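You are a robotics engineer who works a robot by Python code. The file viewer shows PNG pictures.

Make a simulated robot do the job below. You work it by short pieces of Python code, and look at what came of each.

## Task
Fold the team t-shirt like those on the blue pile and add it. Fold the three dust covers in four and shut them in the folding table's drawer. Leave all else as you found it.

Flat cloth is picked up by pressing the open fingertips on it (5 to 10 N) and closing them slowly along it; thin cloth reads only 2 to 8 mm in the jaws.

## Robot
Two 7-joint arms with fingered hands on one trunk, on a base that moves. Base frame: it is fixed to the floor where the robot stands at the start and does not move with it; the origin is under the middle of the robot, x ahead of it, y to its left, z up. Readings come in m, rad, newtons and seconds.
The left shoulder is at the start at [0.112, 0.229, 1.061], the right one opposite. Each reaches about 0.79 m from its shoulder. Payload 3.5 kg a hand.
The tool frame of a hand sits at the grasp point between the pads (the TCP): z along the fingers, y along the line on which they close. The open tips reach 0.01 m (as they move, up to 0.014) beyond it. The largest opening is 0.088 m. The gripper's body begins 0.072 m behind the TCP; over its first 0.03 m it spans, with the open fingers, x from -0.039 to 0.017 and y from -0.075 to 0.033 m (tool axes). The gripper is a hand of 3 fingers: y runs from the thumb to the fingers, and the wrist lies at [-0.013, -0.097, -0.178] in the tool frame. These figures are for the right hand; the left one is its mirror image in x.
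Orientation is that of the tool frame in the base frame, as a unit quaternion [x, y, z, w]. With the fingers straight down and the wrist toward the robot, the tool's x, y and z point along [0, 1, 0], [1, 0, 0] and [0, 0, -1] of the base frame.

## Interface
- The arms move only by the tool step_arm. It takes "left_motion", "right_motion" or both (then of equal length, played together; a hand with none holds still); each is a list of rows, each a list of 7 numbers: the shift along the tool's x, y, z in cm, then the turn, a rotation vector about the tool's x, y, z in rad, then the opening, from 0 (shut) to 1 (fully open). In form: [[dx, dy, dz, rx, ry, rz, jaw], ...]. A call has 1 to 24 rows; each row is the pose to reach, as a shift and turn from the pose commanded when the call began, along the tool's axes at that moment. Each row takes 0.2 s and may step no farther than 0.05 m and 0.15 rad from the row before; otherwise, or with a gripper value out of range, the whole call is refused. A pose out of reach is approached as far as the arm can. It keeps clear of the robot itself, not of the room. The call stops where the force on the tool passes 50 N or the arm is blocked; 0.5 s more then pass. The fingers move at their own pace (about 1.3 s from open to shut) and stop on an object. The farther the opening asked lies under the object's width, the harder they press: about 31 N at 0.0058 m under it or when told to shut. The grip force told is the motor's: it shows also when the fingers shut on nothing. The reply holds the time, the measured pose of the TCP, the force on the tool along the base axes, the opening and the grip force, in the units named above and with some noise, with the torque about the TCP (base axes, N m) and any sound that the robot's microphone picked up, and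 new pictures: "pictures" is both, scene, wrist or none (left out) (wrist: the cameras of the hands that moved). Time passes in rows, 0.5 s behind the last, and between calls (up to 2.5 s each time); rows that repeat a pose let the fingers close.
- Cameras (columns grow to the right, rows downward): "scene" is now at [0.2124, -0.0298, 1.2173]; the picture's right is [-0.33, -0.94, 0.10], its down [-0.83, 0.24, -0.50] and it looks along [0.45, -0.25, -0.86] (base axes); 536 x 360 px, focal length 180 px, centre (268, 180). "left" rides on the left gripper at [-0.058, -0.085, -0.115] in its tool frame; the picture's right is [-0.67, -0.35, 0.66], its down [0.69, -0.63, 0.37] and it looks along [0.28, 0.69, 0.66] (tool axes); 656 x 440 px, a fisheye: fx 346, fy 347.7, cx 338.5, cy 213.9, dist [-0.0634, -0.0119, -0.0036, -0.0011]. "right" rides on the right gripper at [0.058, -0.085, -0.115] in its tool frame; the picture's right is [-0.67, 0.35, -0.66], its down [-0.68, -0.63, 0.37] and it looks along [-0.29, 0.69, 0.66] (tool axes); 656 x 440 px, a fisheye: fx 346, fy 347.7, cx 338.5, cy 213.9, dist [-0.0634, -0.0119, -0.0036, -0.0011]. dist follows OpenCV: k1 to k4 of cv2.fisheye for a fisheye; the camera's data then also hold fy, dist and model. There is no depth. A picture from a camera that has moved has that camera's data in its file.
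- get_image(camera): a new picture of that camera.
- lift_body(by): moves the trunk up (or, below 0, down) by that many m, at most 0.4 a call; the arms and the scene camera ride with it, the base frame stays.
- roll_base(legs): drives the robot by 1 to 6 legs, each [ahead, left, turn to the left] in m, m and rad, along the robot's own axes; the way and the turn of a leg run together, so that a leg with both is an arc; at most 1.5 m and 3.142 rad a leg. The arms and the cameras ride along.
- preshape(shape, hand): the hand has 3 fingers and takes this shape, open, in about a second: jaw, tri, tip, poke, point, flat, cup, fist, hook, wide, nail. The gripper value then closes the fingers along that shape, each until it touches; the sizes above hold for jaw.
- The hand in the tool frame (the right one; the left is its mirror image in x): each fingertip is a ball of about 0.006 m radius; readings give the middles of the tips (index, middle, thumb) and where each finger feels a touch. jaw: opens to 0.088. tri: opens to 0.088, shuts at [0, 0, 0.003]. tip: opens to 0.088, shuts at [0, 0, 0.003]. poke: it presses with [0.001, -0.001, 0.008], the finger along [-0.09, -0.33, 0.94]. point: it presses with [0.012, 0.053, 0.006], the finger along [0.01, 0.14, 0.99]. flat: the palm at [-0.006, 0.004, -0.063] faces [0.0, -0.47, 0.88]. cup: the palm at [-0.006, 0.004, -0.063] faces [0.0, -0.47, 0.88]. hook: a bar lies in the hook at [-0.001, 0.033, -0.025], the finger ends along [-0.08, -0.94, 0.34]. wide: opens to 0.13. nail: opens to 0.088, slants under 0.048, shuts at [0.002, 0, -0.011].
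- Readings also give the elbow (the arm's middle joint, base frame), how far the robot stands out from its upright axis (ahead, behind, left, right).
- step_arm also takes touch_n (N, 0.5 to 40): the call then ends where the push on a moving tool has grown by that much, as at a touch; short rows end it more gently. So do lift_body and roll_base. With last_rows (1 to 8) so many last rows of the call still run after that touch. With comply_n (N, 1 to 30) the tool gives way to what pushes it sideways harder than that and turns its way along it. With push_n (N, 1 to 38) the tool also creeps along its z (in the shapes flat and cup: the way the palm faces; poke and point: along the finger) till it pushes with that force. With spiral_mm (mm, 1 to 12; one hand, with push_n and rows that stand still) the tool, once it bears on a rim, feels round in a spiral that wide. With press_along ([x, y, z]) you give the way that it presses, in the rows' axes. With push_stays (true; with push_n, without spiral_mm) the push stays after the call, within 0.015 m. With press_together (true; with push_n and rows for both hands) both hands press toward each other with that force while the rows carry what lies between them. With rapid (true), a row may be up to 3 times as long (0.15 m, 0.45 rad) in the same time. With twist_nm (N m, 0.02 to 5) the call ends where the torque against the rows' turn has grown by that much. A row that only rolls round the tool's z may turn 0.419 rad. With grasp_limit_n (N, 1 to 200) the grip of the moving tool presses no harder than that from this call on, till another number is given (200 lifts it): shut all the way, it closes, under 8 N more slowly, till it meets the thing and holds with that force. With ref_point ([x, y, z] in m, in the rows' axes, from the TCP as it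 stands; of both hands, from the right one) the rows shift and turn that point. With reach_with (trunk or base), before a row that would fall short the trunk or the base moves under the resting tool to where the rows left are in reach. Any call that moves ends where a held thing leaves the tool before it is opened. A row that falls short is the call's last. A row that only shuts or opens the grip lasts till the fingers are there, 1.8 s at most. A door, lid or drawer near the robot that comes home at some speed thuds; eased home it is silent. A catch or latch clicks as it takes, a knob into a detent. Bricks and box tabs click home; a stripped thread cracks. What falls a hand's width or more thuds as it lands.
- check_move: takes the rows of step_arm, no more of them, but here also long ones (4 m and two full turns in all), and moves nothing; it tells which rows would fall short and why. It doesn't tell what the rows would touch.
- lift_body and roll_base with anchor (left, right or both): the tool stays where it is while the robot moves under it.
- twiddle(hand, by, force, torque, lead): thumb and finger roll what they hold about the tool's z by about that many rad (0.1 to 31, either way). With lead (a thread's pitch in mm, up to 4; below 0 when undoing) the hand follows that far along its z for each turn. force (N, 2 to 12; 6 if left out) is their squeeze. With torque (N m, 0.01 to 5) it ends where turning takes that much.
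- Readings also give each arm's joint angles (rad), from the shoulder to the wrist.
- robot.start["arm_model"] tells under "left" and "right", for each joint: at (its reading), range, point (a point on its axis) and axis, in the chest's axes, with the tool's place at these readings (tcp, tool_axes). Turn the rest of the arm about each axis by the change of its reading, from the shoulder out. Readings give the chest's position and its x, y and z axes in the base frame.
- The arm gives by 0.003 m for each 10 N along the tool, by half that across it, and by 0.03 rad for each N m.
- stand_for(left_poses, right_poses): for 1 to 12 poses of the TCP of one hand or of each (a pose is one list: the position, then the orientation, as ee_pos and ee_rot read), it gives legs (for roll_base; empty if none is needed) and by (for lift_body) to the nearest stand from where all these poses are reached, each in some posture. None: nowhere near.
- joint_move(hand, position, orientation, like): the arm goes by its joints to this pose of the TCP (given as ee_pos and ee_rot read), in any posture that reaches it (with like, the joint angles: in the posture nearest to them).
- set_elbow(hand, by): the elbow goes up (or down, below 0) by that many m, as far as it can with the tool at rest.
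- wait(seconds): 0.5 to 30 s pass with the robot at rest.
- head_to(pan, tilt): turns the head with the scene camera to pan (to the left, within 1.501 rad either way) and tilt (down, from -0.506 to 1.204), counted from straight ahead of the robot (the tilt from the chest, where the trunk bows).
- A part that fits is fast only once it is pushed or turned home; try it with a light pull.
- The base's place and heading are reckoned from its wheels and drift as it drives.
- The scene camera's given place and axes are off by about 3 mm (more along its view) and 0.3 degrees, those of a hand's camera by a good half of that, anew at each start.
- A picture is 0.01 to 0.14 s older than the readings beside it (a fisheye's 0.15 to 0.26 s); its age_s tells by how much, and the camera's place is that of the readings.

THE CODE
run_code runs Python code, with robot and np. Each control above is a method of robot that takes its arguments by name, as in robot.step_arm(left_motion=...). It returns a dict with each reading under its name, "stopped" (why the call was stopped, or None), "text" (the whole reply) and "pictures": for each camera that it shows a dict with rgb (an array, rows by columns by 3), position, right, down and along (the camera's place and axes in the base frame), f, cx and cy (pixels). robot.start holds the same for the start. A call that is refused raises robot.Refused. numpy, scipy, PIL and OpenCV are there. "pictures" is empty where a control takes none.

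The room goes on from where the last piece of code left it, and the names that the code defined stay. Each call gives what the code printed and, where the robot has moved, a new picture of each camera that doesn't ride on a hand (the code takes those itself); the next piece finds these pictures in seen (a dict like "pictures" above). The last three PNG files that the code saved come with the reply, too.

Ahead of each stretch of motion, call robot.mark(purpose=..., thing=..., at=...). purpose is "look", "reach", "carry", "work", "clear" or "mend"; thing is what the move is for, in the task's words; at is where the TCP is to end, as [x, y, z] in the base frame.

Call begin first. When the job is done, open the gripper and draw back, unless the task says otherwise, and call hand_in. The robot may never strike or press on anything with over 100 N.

Request:
begin()

```text
The code runs in /workdir/runs/start0.
clock: 0.0
left_ee_pos: [0.4672, -0.0016, 1.1332]
left_ee_rot: [0.707, 0.707, 0.0, -0.002]
left_force: [0.7, -0.4, 0.0]
left_torque: [0.0, 0.02, 0.02]
left_opening: 0.0873
left_gripper_force: 0.0
left_shape: jaw
left_fingertips: [[-0.0051, 0.0494, 0.0027], [0.0088, 0.05, 0.003], [0.0001, -0.0492, 0.0019]]
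left_joint angles: [2.698, 0.874, -1.574, 1.759, -1.892, 1.768, -2.258]
left_elbow: [0.2994, 0.2876, 1.2898]
right_ee_pos: [0.3761, -0.4402, 0.8571]
right_ee_rot: [0.707, 0.708, 0.0, -0.001]
right_force: [0.0, -0.8, -0.8]
right_torque: [-0.02, 0.02, 0.0]
right_opening: 0.0875
right_gripper_force: 0.0
right_shape: jaw
right_fingertips: [[0.004, 0.0488, 0.002], [-0.0093, 0.0501, 0.003], [-0.001, -0.0503, 0.0008]]
right_joint angles: [0.567, 2.534, -1.011, 2.375, 0.335, -0.035, 1.836]
right_elbow: [0.0908, -0.4374, 1.2575]
trunk travel left (down, up): [-0.125, 0.33]
robot x, y, heading: [0.0039, 0.0015, 0.002]
stands out: [0.531, 0.238, 0.345, 0.52]
chest position: [0.0594, -0.0019, 1.0383]
chest axes: [[0.9587, 0.0004, -0.2844], [0.0, 1.0, 0.0013], [0.2844, -0.0012, 0.9587]]
head pan, tilt: [-0.353, 0.771]
at 0 s; pictures: scene
```

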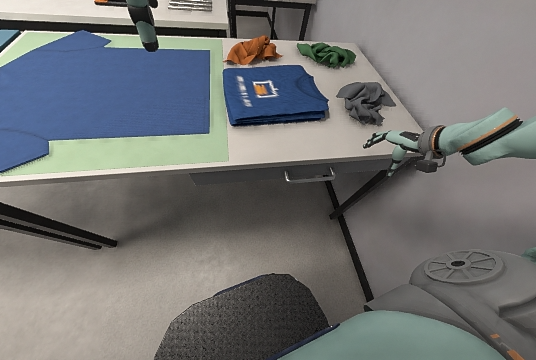

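```python
import json
from PIL import Image
s=robot.start
for k,v in s.items():
    if k not in('pictures',): print(k, v)
print({k:{a:b for a,b in v.items() if a!='rgb'} for k,v in s['pictures'].items()})
for c in ['scene','left','right']:
    r=robot.get_image(camera=c)
    p=r['pictures'][c]
    print(c,{a:b for a,b in p.items() if a!='rgb'})
    im=Image.fromarray(p['rgb'])
    im.resize((im.width*3 if c=='scene' else im.width*2,im.height*3 if c=='scene' else im.height*2),Image.LANCZOS).save(f'{c}.png')
```

```text
stopped None
text clock: 0.0
left_ee_pos: [0.4672, -0.0016, 1.1332]
left_ee_rot: [0.707, 0.707, 0.0, -0.002]
left_force: [0.7, -0.4, 0.0]
left_torque: [0.0, 0.02, 0.02]
left_opening: 0.0873
left_gripper_force: 0.0
left_shape: jaw
left_fingertips: [[-0.0051, 0.0494, 0.0027], [0.0088, 0.05, 0.003], [0.0001, -0.0492, 0.0019]]
left_joint angles: [2.698, 0.874, -1.574, 1.759, -1.892, 1.768, -2.258]
left_elbow: [0.2994, 0.2876, 1.2898]
right_ee_pos: [0.3761, -0.4402, 0.8571]
right_ee_rot: [0.707, 0.708, 0.0, -0.001]
right_force: [0.0, -0.8, -0.8]
right_torque: [-0.02, 0.02, 0.0]
right_opening: 0.0875
right_gripper_force: 0.0
right_shape: jaw
right_fingertips: [[0.004, 0.0488, 0.002], [-0.0093, 0.0501, 0.003], [-0.001, -0.0503, 0.0008]]
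right_joint angles: [0.567, 2.534, -1.011, 2.375, 0.335, -0.035, 1.836]
right_elbow: [0.0908, -0.4374, 1.2575]
trunk travel left (down, up): [-0.125, 0.33]
robot x, y, heading: [0.0039, 0.0015, 0.002]
stands out: [0.531, 0.238, 0.345, 0.52]
chest position: [0.0594, -0.0019, 1.0383]
chest axes: [[0.9587, 0.0004, -0.2844], [0.0, 1.0, 0.0013], [0.2844, -0.0012, 0.9587]]
head pan, tilt: [-0.353, 0.771]
clock 0.0
left_ee_pos [0.4672, -0.0016, 1.1332]
left_ee_rot [0.707, 0.707, 0.0, -0.002]
left_force [0.7, -0.4, 0.0]
left_torque [0.0, 0.02, 0.02]
left_opening 0.0873
left_gripper_force 0.0
left_shape jaw
left_fingertips [[-0.0051, 0.0494, 0.0027], [0.0088, 0.05, 0.003], [0.0001, -0.0492, 0.0019]]
left_joint angles [2.698, 0.874, -1.574, 1.759, -1.892, 1.768, -2.258]
left_elbow [0.2994, 0.2876, 1.2898]
right_ee_pos [0.3761, -0.4402, 0.8571]
right_ee_rot [0.707, 0.708, 0.0, -0.001]
right_force [0.0, -0.8, -0.8]
right_torque [-0.02, 0.02, 0.0]
right_opening 0.0875
right_gripper_force 0.0
right_shape jaw
right_fingertips [[0.004, 0.0488, 0.002], [-0.0093, 0.0501, 0.003], [-0.001, -0.0503, 0.0008]]
right_joint angles [0.567, 2.534, -1.011, 2.375, 0.335, -0.035, 1.836]
right_elbow [0.0908, -0.4374, 1.2575]
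trunk travel left (down, up) [-0.125, 0.33]
robot x, y, heading [0.0039, 0.0015, 0.002]
stands out [0.531, 0.238, 0.345, 0.52]
chest position [0.0594, -0.0019, 1.0383]
chest axes [[0.9587, 0.0004, -0.2844], [0.0, 1.0, 0.0013], [0.2844, -0.0012, 0.9587]]
head pan, tilt [-0.353, 0.771]
arm_model {'left': {'at': [2.69915, 0.87424, -1.57464, 1.75894, -1.89264, 1.76854, -2.25758], 'range': [[-1.15192, 2.96706], [-0.40143, 2.56563], [-2.56563, 2.56563], [0.03491, 2.51327], [-2.86234, 2.86234], [-2.86234, 2.86234], [-3.00197, 3.00197]], 'point': [[0.0365, 0.1743, 0.0003], [0.0449, 0.2306, 0.0365], [0.0772, 0.2573, 0.1165], [0.1592, 0.2922, 0.3097], [0.1856, 0.2054, 0.3407], [0.2175, 0.0139, 0.3507], [0.2618, 0.0138, 0.3181]], 'axis': [[0.0006, -0.9557, -0.2944], [-0.905, -0.1257, 0.4063], [-0.3568, -0.2956, -0.8862], [0.9041, 0.1294, -0.4072], [-0.1641, 0.9851, -0.0514], [-0.0057, 0.5503, 0.8349], [-0.8054, 0.0012, 0.5928]], 'slides': [False, False, False, False, False, False, False], 'tcp': [0.3612, 0.0009, 0.2081], 'tool_axes': [[0.0004, 1.0, -0.0015], [0.9581, 0.0, 0.2865], [0.2864, -0.0015, -0.9581]]}, 'right': {'at': [0.56793, 2.53352, -1.01055, 2.37469, 0.33563, -0.03526, 1.83591], 'range': [[-1.15192, 2.96706], [-0.40143, 2.56563], [-2.56563, 2.56563], [0.03491, 2.51327], [-2.86234, 2.86234], [-2.86234, 2.86234], [-3.00197, 3.00197]], 'point': [[0.0364, -0.1717, 0.0007], [0.0471, -0.2382, 0.0038], [0.0169, -0.2923, 0.0696], [-0.0301, -0.4352, 0.22], [0.0533, -0.4567, 0.1775], [0.2088, -0.4512, 0.0611], [0.2531, -0.4512, 0.0285]], 'axis': [[-0.0013, -0.955, 0.2967], [-0.8414, -0.1593, -0.5164], [-0.3335, -0.5988, 0.7281], [0.4869, 0.552, 0.677], [0.8003, 0.0285, -0.5989], [0.8981, 0.228, 0.376], [0.8053, -0.001, -0.5928]], 'slides': [False, False, False, False, False, False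, False], 'tcp': [0.3526, -0.4387, -0.0815], 'tool_axes': [[-0.0003, 1.0, -0.0021], [0.9581, 0.0009, 0.2864], [0.2864, -0.0019, -0.9581]]}}
{'scene': {'position': array([ 0.2124, -0.0298,  1.2173]), 'right': array([-0.3312, -0.9386,  0.0971]), 'down': array([-0.8314,  0.2417, -0.5004]), 'along': array([ 0.4461, -0.2464, -0.8604]), 'f': 179.7, 'cx': 268.0, 'cy': 180.0, 'age_s': 0.036}, 'right': {'position': array([ 0.2922, -0.3833,  0.9717]), 'right': array([ 0.3499, -0.6692,  0.6556]), 'down': array([-0.6298, -0.6861, -0.3642]), 'along': array([ 0.6935, -0.2855, -0.6614]), 'f': 346.0, 'cx': 338.5, 'cy': 213.9, 'fy': 347.7, 'dist': array([-0.0634, -0.0119, -0.0036, -0.0011]), 'model': 'fisheye', 'age_s': 0.197}, 'left': {'position': array([ 0.3814, -0.0604,  1.2474]), 'right': array([-0.3483, -0.6694, -0.6563]), 'down': array([-0.6296,  0.6857, -0.3653]), 'along': array([ 0.6945,  0.286 , -0.6602]), 'f': 346.0, 'cx': 338.5, 'cy': 213.9, 'fy': 347.7, 'dist': array([-0.0634, -0.0119, -0.0036, -0.0011]), 'model': 'fisheye', 'age_s': 0.208}}
scene {'position': array([ 0.2124, -0.0298,  1.2173]), 'right': array([-0.3312, -0.9386,  0.0971]), 'down': array([-0.8314,  0.2417, -0.5004]), 'along': array([ 0.4461, -0.2464, -0.8604]), 'f': 179.7, 'cx': 268.0, 'cy': 180.0, 'age_s': 0.036}
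left {'position': array([ 0.3814, -0.0604,  1.2474]), 'right': array([-0.3483, -0.6694, -0.6563]), 'down': array([-0.6296,  0.6857, -0.3653]), 'along': array([ 0.6945,  0.286 , -0.6602]), 'f': 346.0, 'cx': 338.5, 'cy': 213.9, 'fy': 347.7, 'dist': array([-0.0634, -0.0119, -0.0036, -0.0011]), 'model': 'fisheye', 'age_s': 0.208}
right {'position': array([ 0.2922, -0.3833,  0.9717]), 'right': array([ 0.3499, -0.6692,  0.6556]), 'down': array([-0.6298, -0.6861, -0.3642]), 'along': array([ 0.6935, -0.2855, -0.6614]), 'f': 346.0, 'cx': 338.5, 'cy': 213.9, 'fy': 347.7, 'dist': array([-0.0634, -0.0119, -0.0036, -0.0011]), 'model': 'fisheye', 'age_s': 0.197}
at 0 s; pictures: scene.png, left.png, right.png
```

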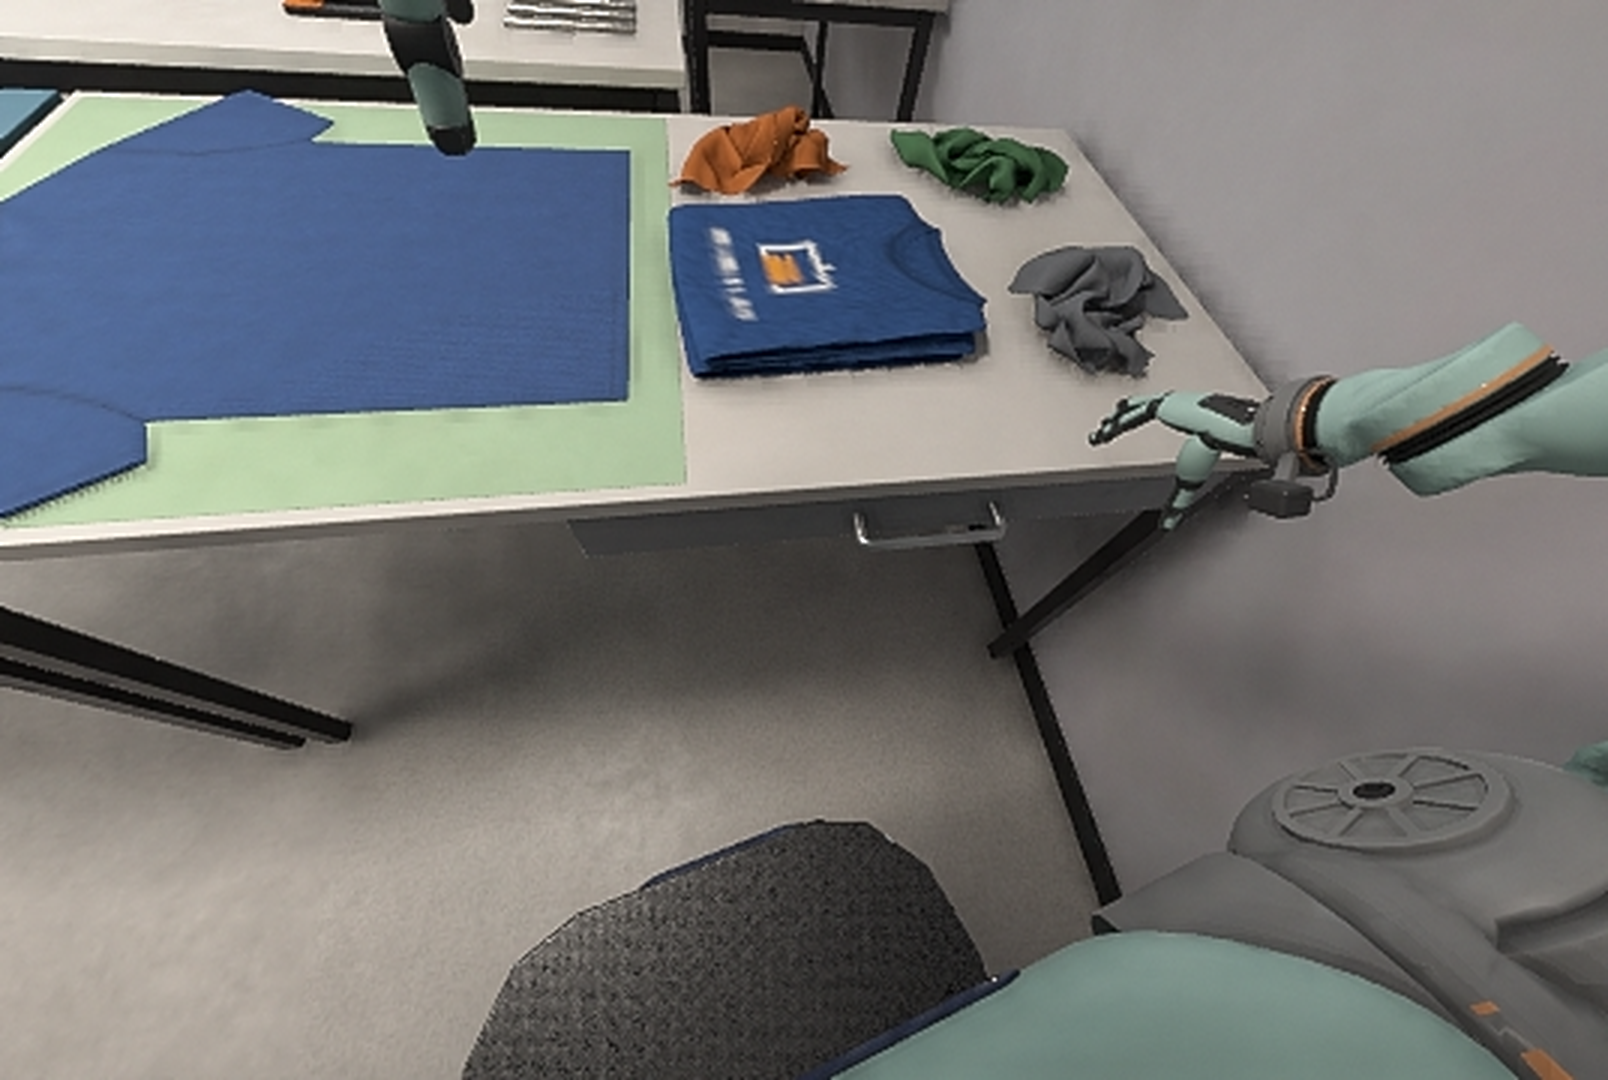

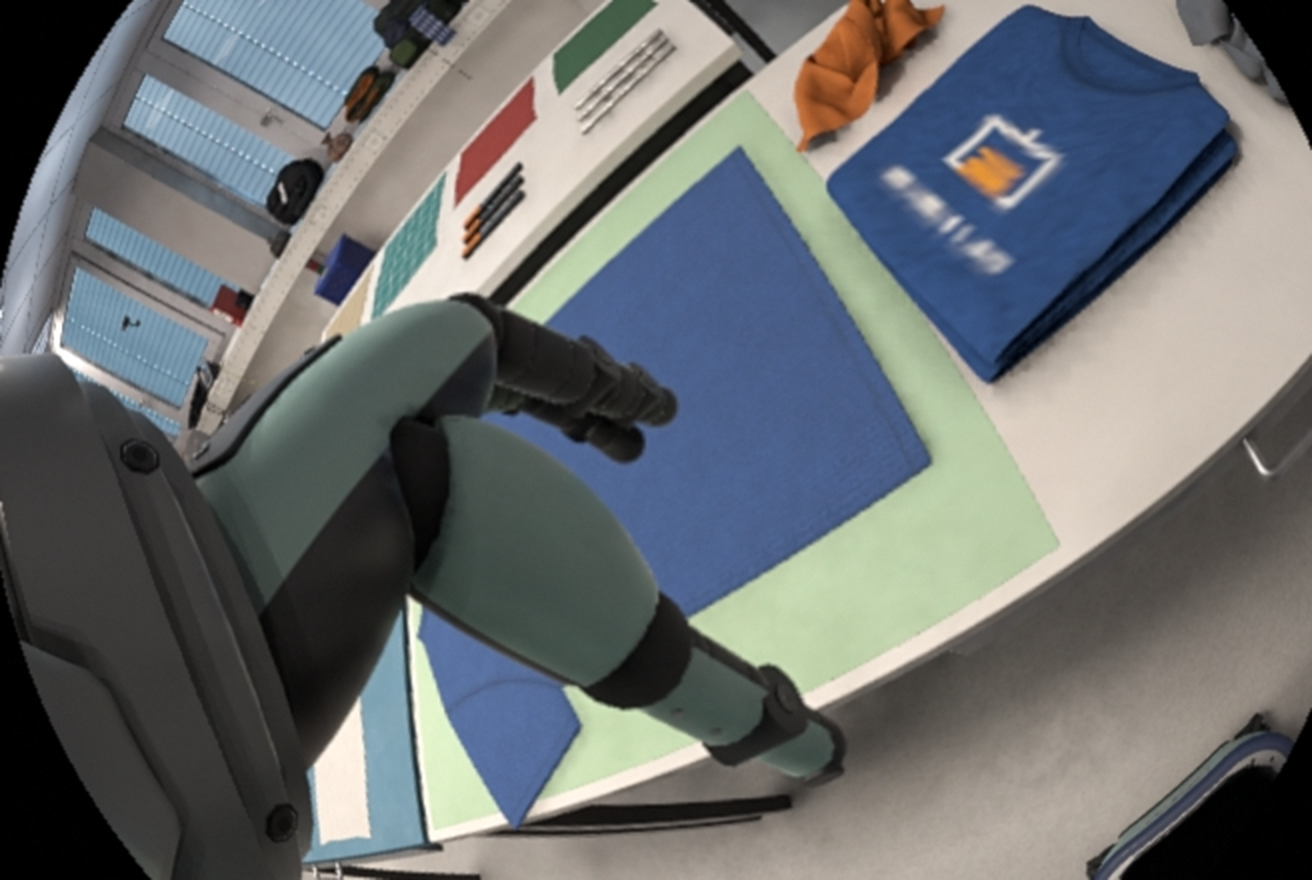

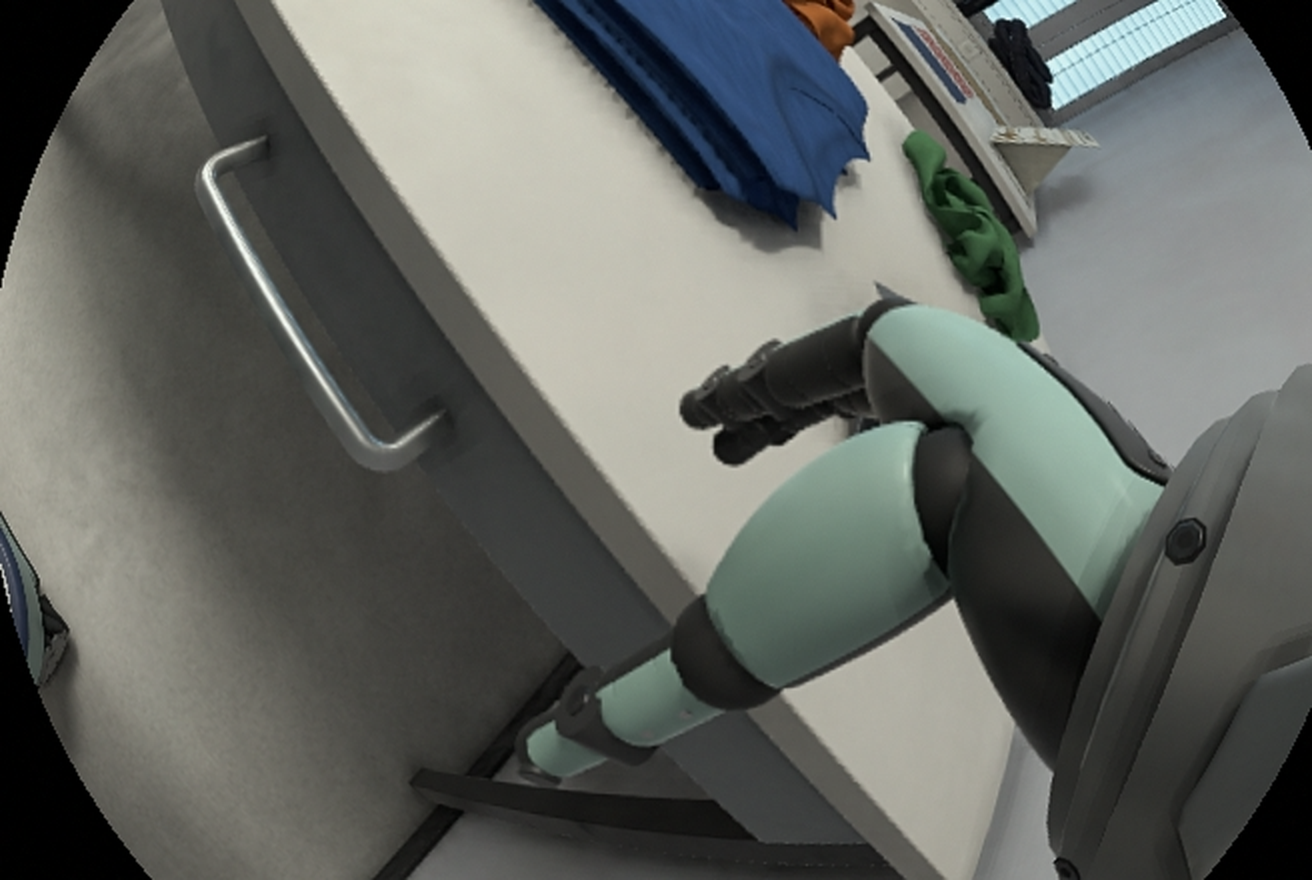

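```python
import cv2
from scipy.spatial.transform import Rotation as R
np.set_printoptions(precision=4,suppress=True,linewidth=160)
def ray(p,u,v):
    if p.get('model')=='fisheye':
        K=np.array([[p['f'],0,p['cx']],[0,p['fy'],p['cy']],[0,0,1.]])
        x=(u-p['cx'])/p['f'];y=(v-p['cy'])/p['fy'];td=np.hypot(x,y);k=p['dist'];t=td
        for i in range(20):
            g=t*(1+k[0]*t**2+k[1]*t**4+k[2]*t**6+k[3]*t**8)-td
            dg=1+3*k[0]*t**2+5*k[1]*t**4+7*k[2]*t**6+9*k[3]*t**8
            t-=g/dg
        s_=np.sin(t)/max(td,1e-9)
        d=p['right']*x*s_+p['down']*y*s_+p['along']*np.cos(t)
    else:
        d=p['right']*(u-p['cx'])/p['f']+p['down']*(v-p['cy'])/p['f']+p['along']
    return np.array(p['position']),d/np.linalg.norm(d)
def onz(p,u,v,z):
    o,d=ray(p,u,v);return o+d*(z-o[2])/d[2]
def tri(*obs):
    A=np.zeros((3,3));b=np.zeros(3);rs=[ray(*o) for o in obs]
    for o,d in rs:
        M=np.eye(3)-np.outer(d,d);A+=M;b+=M@o
    x=np.linalg.solve(A,b)
    return x,[round(float(np.linalg.norm(np.cross(x-o,d))),4) for o,d in rs]
def proj(p,X):
    X=np.asarray(X,float)-p['position']
    x=X@p['right'];y=X@p['down'];z=X@p['along']
    if p.get('model')=='fisheye':
        r=np.hypot(x,y);t=np.arctan2(r,z);k=p['dist']
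        td=t*(1+k[0]*t**2+k[1]*t**4+k[2]*t**6+k[3]*t**8);td=np.where(t>1.35,10,td)
        return p['cx']+p['f']*td*x/np.maximum(r,1e-9),p['cy']+p['fy']*td*y/np.maximum(r,1e-9)
    z=np.where(z<1e-3,1e-3,z)
    return p['cx']+p['f']*x/z,p['cy']+p['f']*y/z
def save(p,name,k=3,box=None):
    im=Image.fromarray(p['rgb'])
    if box: im=im.crop(box)
    im.resize((int(im.width*k),int(im.height*k)),Image.LANCZOS).save(name)
def ortho(p,z,xr,yr,res=0.001,name=None,grid=0.05,pts=None,gain=1.0):
    # up = +x, left = +y
    xs=np.arange(xr[1],xr[0],-res);ys=np.arange(yr[1],yr[0],-res)
    X,Y=np.meshgrid(xs,ys,indexing='ij')
    u,v=proj(p,np.stack([X,Y,np.full_like(X,z)],-1))
    im=cv2.remap(p['rgb'],u.astype(np.float32),v.astype(np.float32),cv2.INTER_CUBIC)
    im=np.clip(im*gain,0,255).astype(np.uint8)
    raw=im.copy()
    if grid:
        ov=im.copy()
        for x in np.arange(np.ceil(xr[0]/grid)*grid,xr[1],grid):
            r=int(round((xr[1]-x)/res));cv2.line(ov,(0,r),(im.shape[1],r),(255,255,0),1)
        for y in np.arange(np.ceil(yr[0]/grid)*grid,yr[1],grid):
            c=int(round((yr[1]-y)/res));cv2.line(ov,(c,0),(c,im.shape[0]),(255,255,0),1)
        im=cv2.addWeighted(ov,0.3,im,0.7,0)
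        for x in np.arange(np.ceil(xr[0]/grid)*grid,xr[1],grid):
            r=int(round((xr[1]-x)/res));cv2.putText(im,f'{x:.2f}',(2,r-2),0,0.42,(255,0,0),1,cv2.LINE_AA)
        for y in np.arange(np.ceil(yr[0]/grid)*grid,yr[1],grid):
            c=int(round((yr[1]-y)/res));cv2.putText(im,f'{y:.2f}',(c-15,12),0,0.42,(255,0,0),1,cv2.LINE_AA)
    if pts is not None:
        for q in pts:
            cv2.circle(im,(int(round((yr[1]-q[1])/res)),int(round((xr[1]-q[0])/res))),4,(255,0,255),1,cv2.LINE_AA)
    if name: Image.fromarray(im).save(name)
    return raw
def img(c): return robot.get_image(camera=c)['pictures'][c]
S0=img('scene');L0=img('left');R0=img('right')
print(tri((S0,686/3,484/3),(L0,1060/2,545/2)))
print(tri((S0,667/3,120/3),(L0,749/2,92/2)))
print(tri((S0,629/3,400/3),(L0,931/2,462/2)))
print(tri((S0,629/3,151/3),(L0,740/2,147/2)))
print(tri((S0,147/3,461/3),(L0,581/2,724/2)))
print('handle',tri((S0,866/3,543/3),(L0,1264/2,473/2),(R0,207/2,180/2)))
print('handle',tri((S0,1000/3,535/3),(R0,382/2,457/2)))
robot.mark(purpose='look',thing='team t-shirt',at=[0.467,0,1.133])
r=robot.head_to(pan=0.25,tilt=0.65)
S1=r['pictures']['scene'];save(S1,'a.png')
```

```text
(array([ 0.5153, -0.0637,  0.8016]), [0.0008, 0.0008])
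(array([ 1.1969, -0.1927,  0.8035]), [0.001, 0.001])
(array([ 0.6324, -0.0317,  0.8017]), [0.0006, 0.0006])
(array([ 1.1218, -0.1215,  0.7988]), [0.0002, 0.0002])
(array([0.6565, 0.3653, 0.8045]), [0.0015, 0.0015])
handle (array([ 0.4456, -0.2328,  0.7244]), [0.0012, 0.0013, 0.0001])
handle (array([ 0.4155, -0.385 ,  0.7252]), [0.003, 0.003])
at 1 s; pictures: scene, a.png
```

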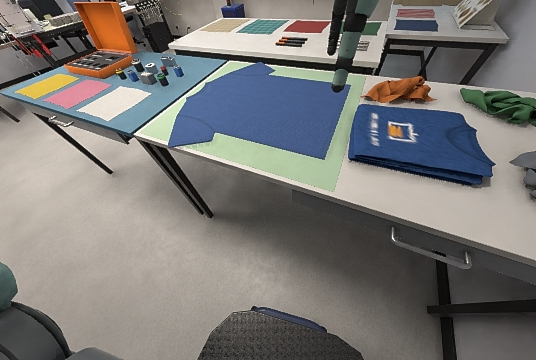

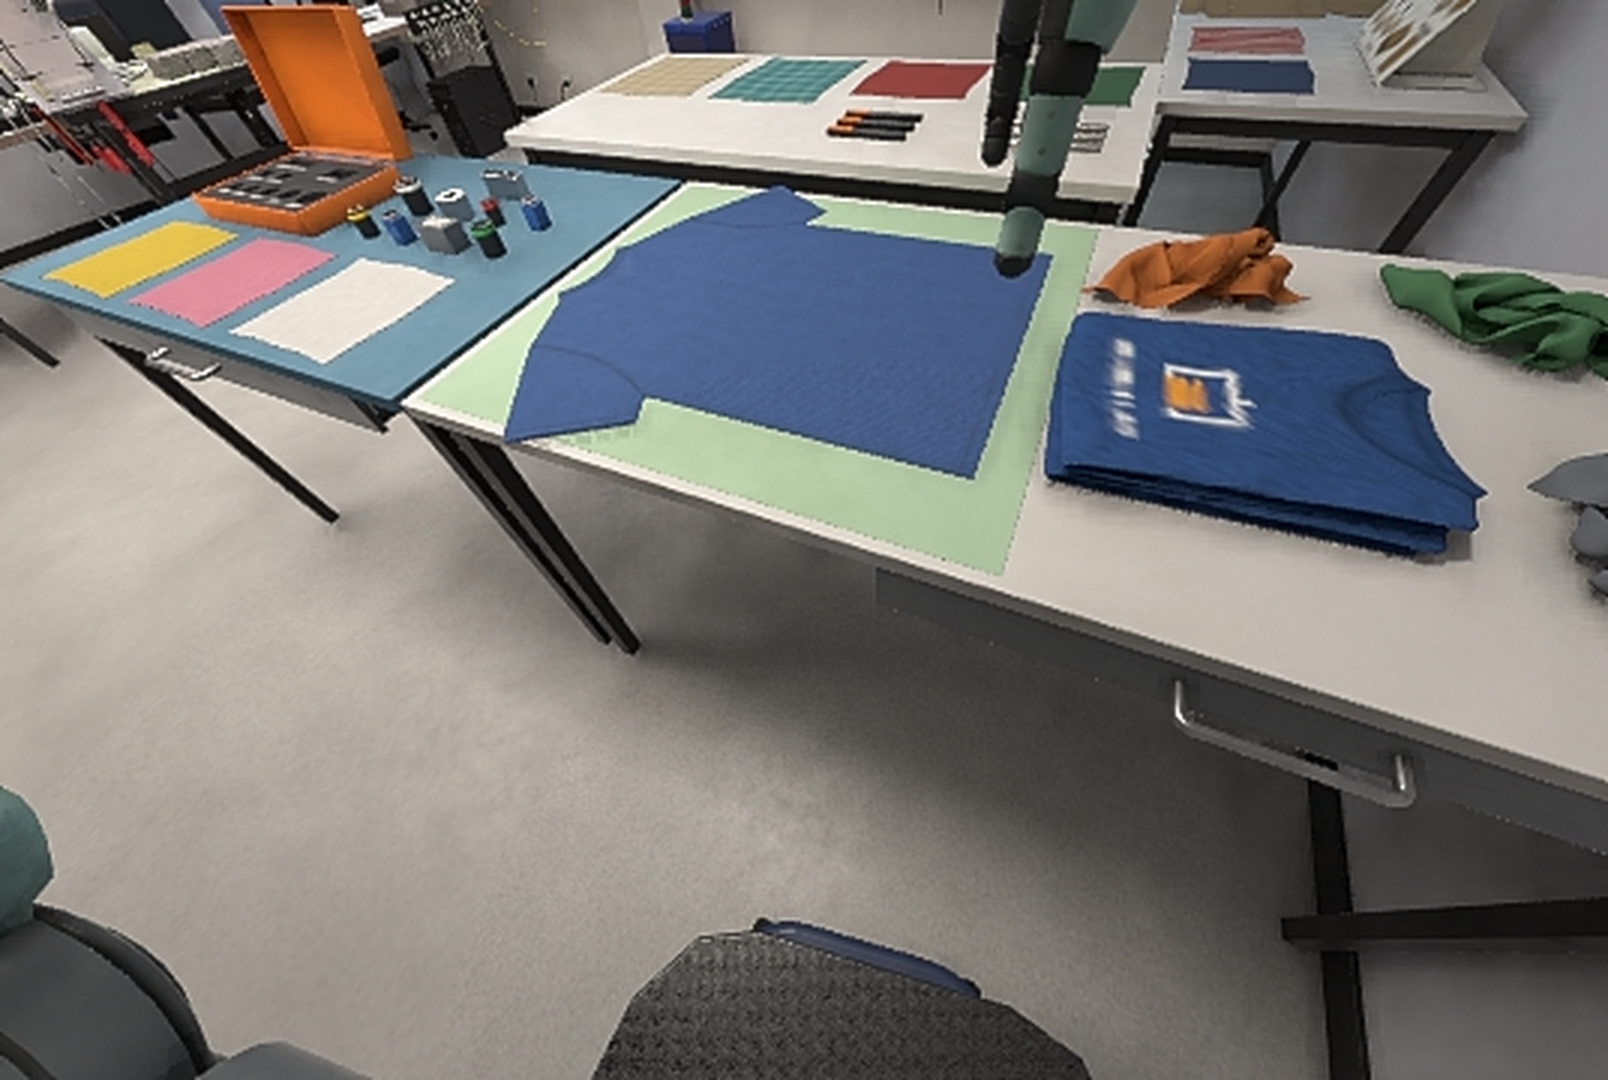

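```python
ortho(S1,0.801,(0.35,1.45),(-0.85,0.75),res=0.00125,name='a.png')
ortho(S0,0.801,(0.3,1.4),(-1.1,0.3),res=0.00125,name='b.png')
ortho(L0,0.83,(0.45,1.1),(-0.65,0.0),res=0.0006,name='c.png')
```

```text
at 1 s; pictures: a.png, b.png, c.png
```

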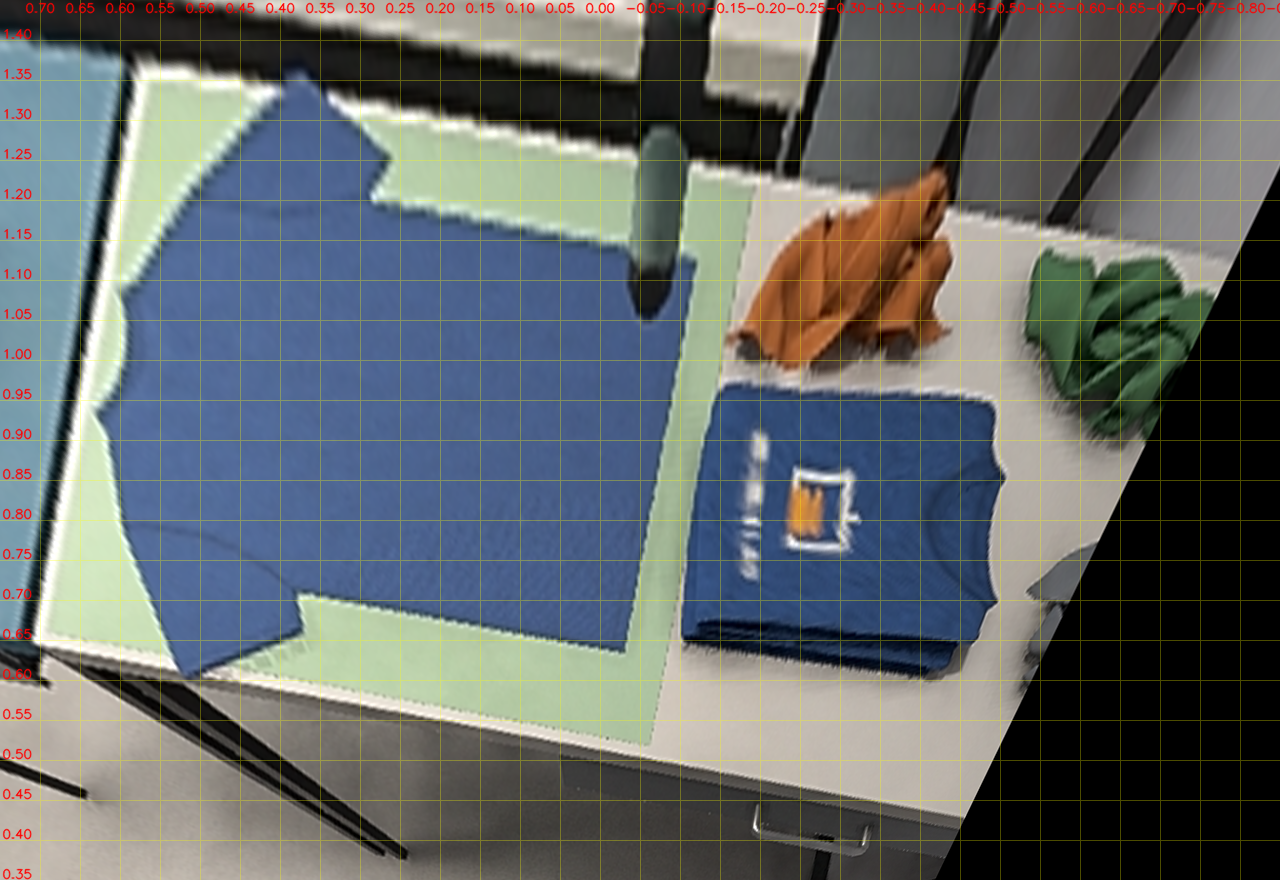

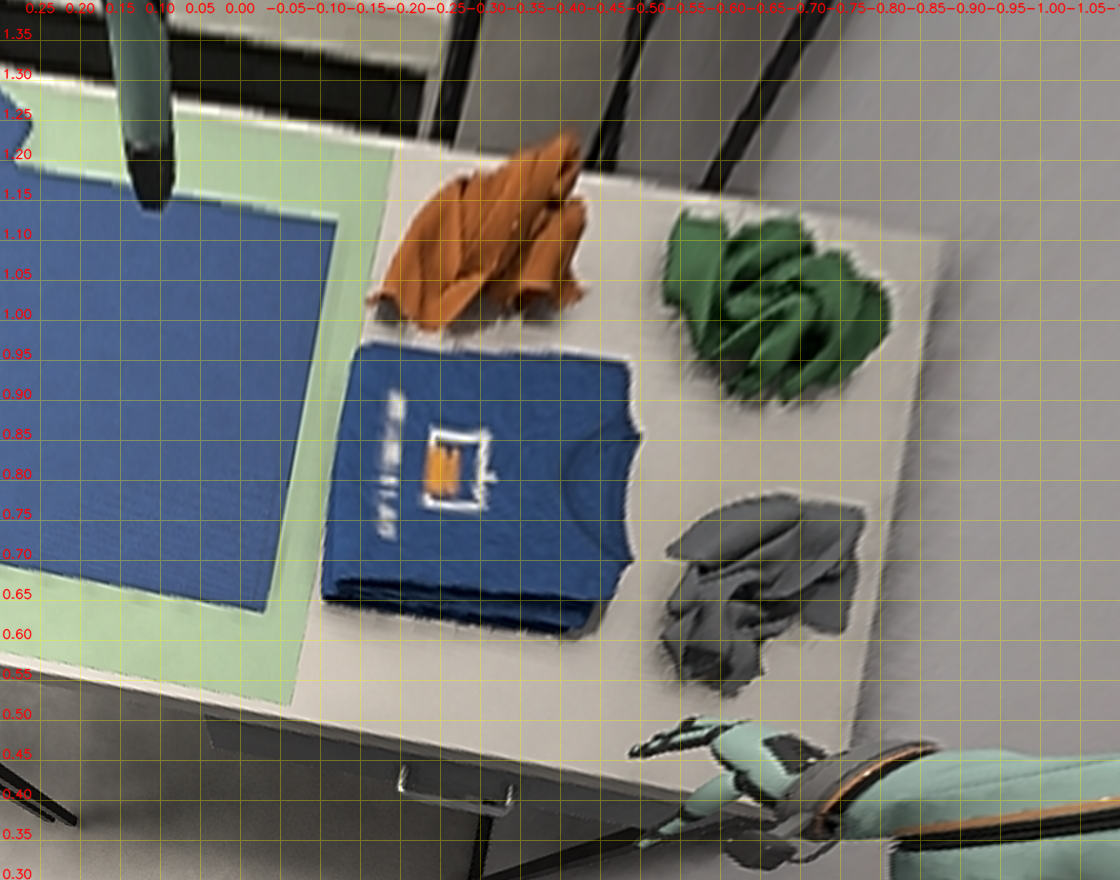

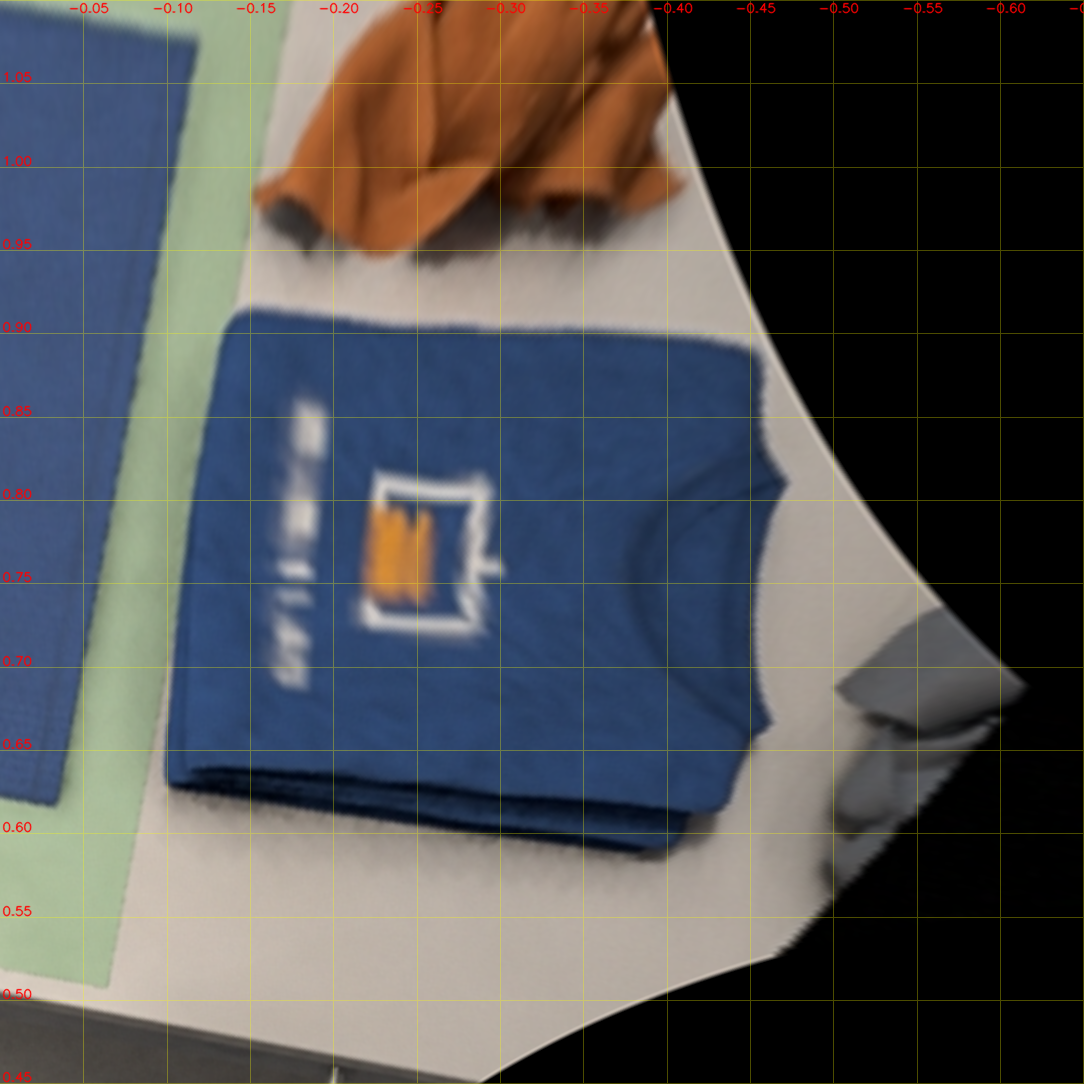

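```python
def enh(p,name,box,k,g=0.55):
    a=(p['rgb'].astype(float)/255)**g*255
    im=Image.fromarray(a.astype(np.uint8)).crop(box);im.resize((int(im.width*k),int(im.height*k)),Image.BICUBIC).save(name)
def avg(c,n=8):
    ps=[img(c) for i in range(n)];p=dict(ps[0]);p['rgb']=np.mean([q['rgb'].astype(float) for q in ps],0).round().astype(np.uint8);return p
Ra=avg('right');La=avg('left');Sa=avg('scene')
enh(Ra,'a.png',(250,0,470,140),6);enh(La,'b.png',(400,0,640,200),5);enh(Sa,'c.png',(335,90,510,200),8)
```

```text
at 1 s; pictures: a.png, b.png, c.png
```

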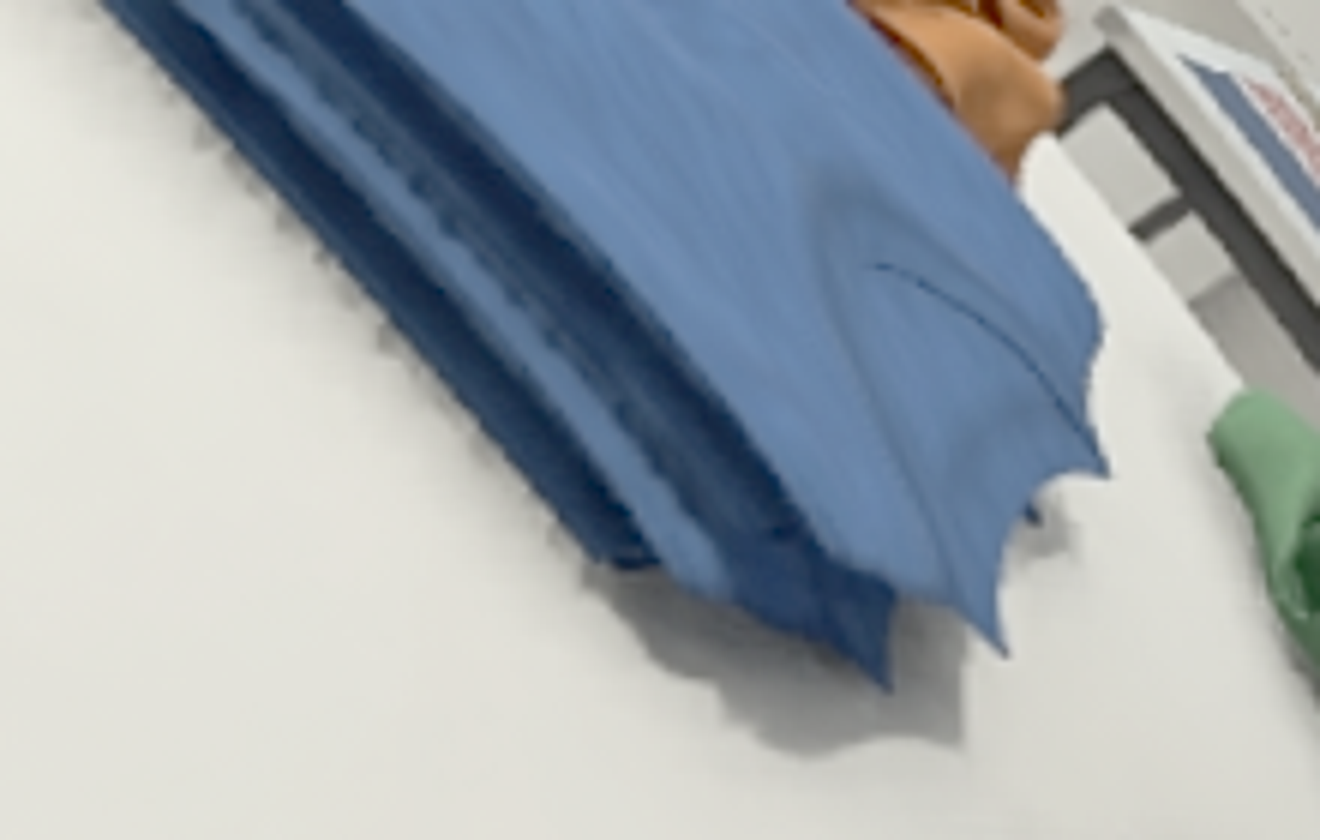

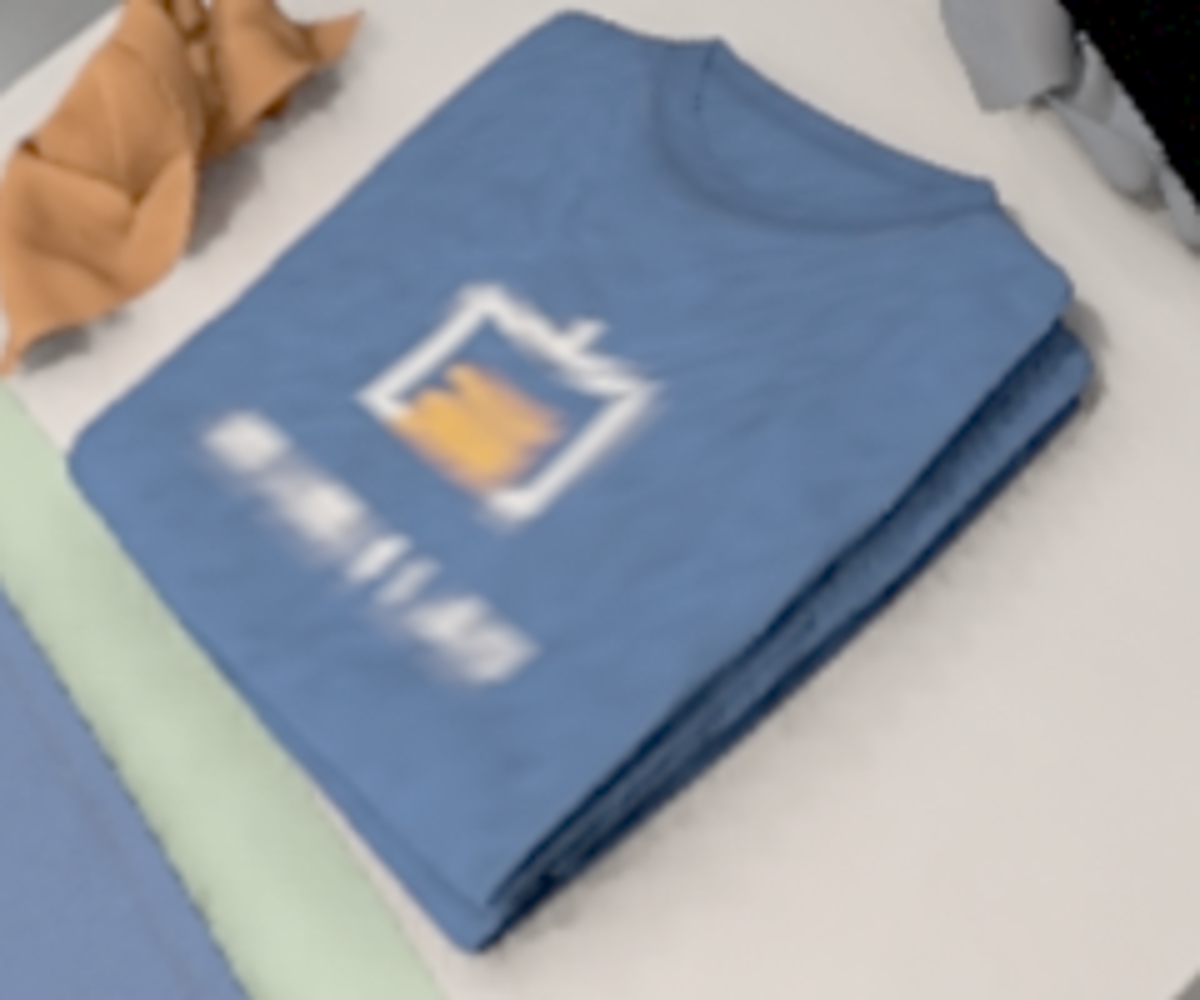

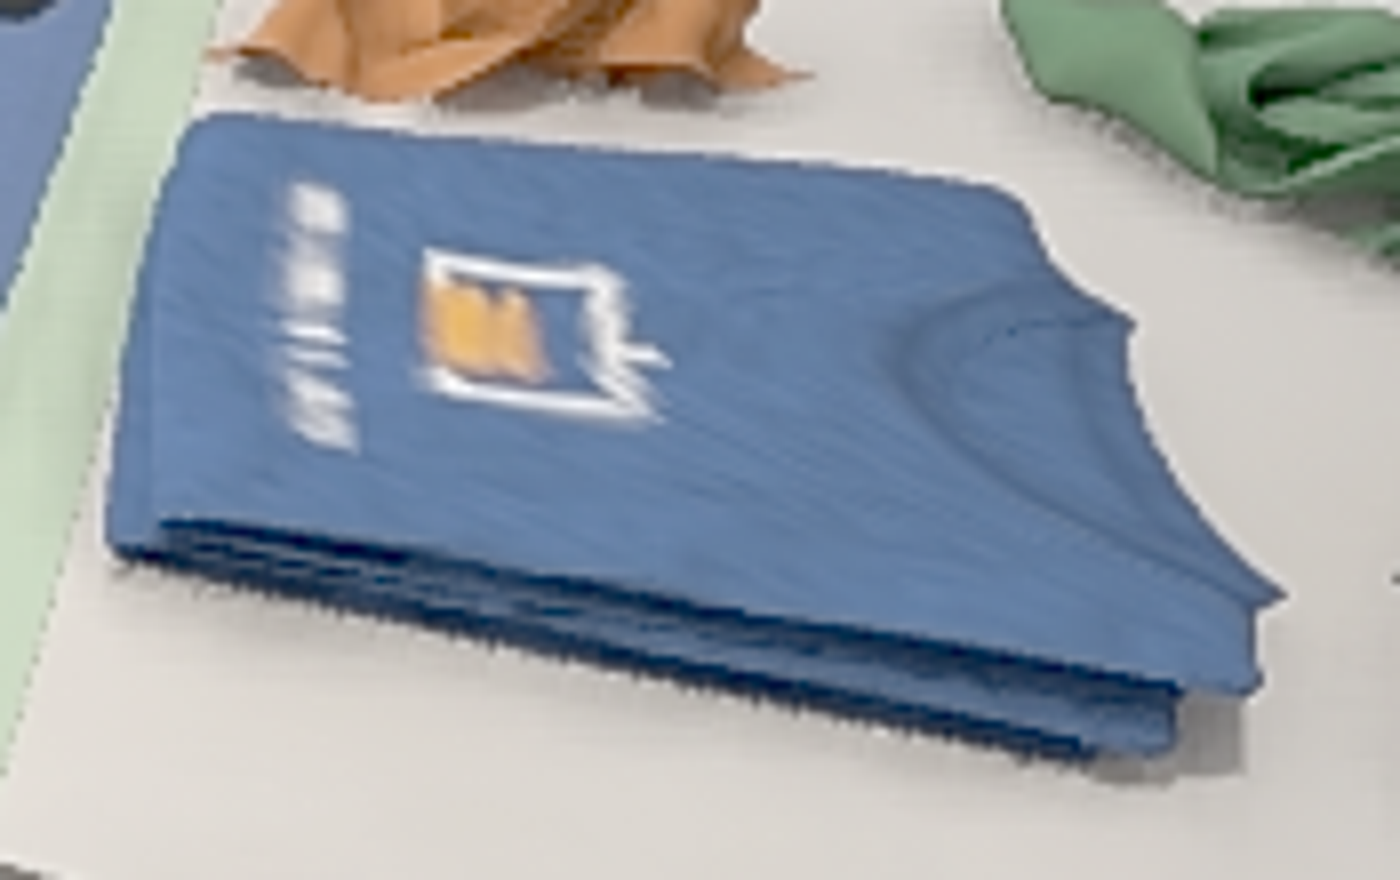

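```python
ZT=0.801
# table front edge / mat edges
for nm,p,uv in [('mat NL',S1,(409/3,403/3)),('mat NR',S1,(1001/3,573/3)),('mat FR',S1,(1098/3,229/3)),('mat FL',S1,(690/3,184/3)),('tab NL',S1,(401/3,403/3)),('tab edge R',S1,(1607/3,778/3)),('tab FR',S0,(1064/3,129/3)),('tab NR',S0,(1268/3,455/3))]:
    print(nm,onz(p,*uv,ZT))
TF={'th':np.radians(-10.5),'o':np.array([0.5153,-0.0637])}
def T2B(q):
    q=np.asarray(q,float);c,s_=np.cos(TF['th']),np.sin(TF['th']);o=q.copy()
    o[...,0]=TF['o'][0]+c*q[...,0]-s_*q[...,1];o[...,1]=TF['o'][1]+s_*q[...,0]+c*q[...,1];return o
def B2T(q):
    q=np.asarray(q,float);c,s_=np.cos(TF['th']),np.sin(TF['th']);o=q.copy()
    x=q[...,0]-TF['o'][0];y=q[...,1]-TF['o'][1]
    o[...,0]=c*x+s_*y;o[...,1]=-s_*x+c*y;return o
def camT(p):
    q=dict(p);M=R.from_euler('z',-TF['th']).as_matrix()
    q['position']=B2T(p['position'])
    for k in('right','down','along'):q[k]=M@p[k]
    return q
# pile top points
for nm,a,b in [('collar near',(Sa,335+1283/8,90+597/8),(La,400+992/5,182/5)),('collar far',(Sa,335+1133/8,90+322/8),(La,400+720/5,40/5)),('logo',(Sa,335+428/8,90+253/8),(La,400+362/5,397/5)),('near fold corner',(Sa,335+160/8,90+522/8),(La,400+490/5,903/5))]:
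    x,e=tri(a,b);print(nm,B2T(x),e)
x,e=tri((Sa,335+1283/8,90+597/8),(Ra,250+1008/6,657/6));print(B2T(x),e)
x,e=tri((Sa,335+1133/8,90+322/8),(Ra,250+1110/6,475/6));print(B2T(x),e)
ortho(camT(Sa),ZT,(-0.1,0.8),(-0.5,0.85),res=0.001,name='a.png')
ortho(camT(La),0.84,(0.0,0.6),(-0.55,0.1),res=0.0006,name='b.png')
ortho(camT(S0),ZT,(-0.2,0.8),(-0.9,0.2),res=0.001,name='c.png')
```

```text
mat NL [0.6472 0.6929 0.801 ]
mat NR [ 0.5207 -0.0623  0.801 ]
mat FR [ 1.2126 -0.1925  0.801 ]
mat FL [1.3537 0.5632 0.801 ]
tab NL [0.6455 0.7044 0.801 ]
tab edge R [ 0.4295 -0.4566  0.801 ]
tab FR [ 1.099  -0.8809  0.801 ]
tab NR [ 0.3866 -0.6814  0.801 ]
collar near [ 0.2225 -0.367   0.8259] [0.0001, 0.0001]
collar far [ 0.3651 -0.3484  0.8275] [0.0003, 0.0003]
logo [ 0.3168 -0.1028  0.8358] [0.0005, 0.0005]
near fold corner [ 0.1278 -0.0269  0.8316] [0.0012, 0.0012]
[ 0.2315 -0.3738  0.8202] [0.001, 0.001]
[ 0.3765 -0.3553  0.8212] [0.0004, 0.0004]
at 1 s; pictures: a.png, b.png, c.png
```

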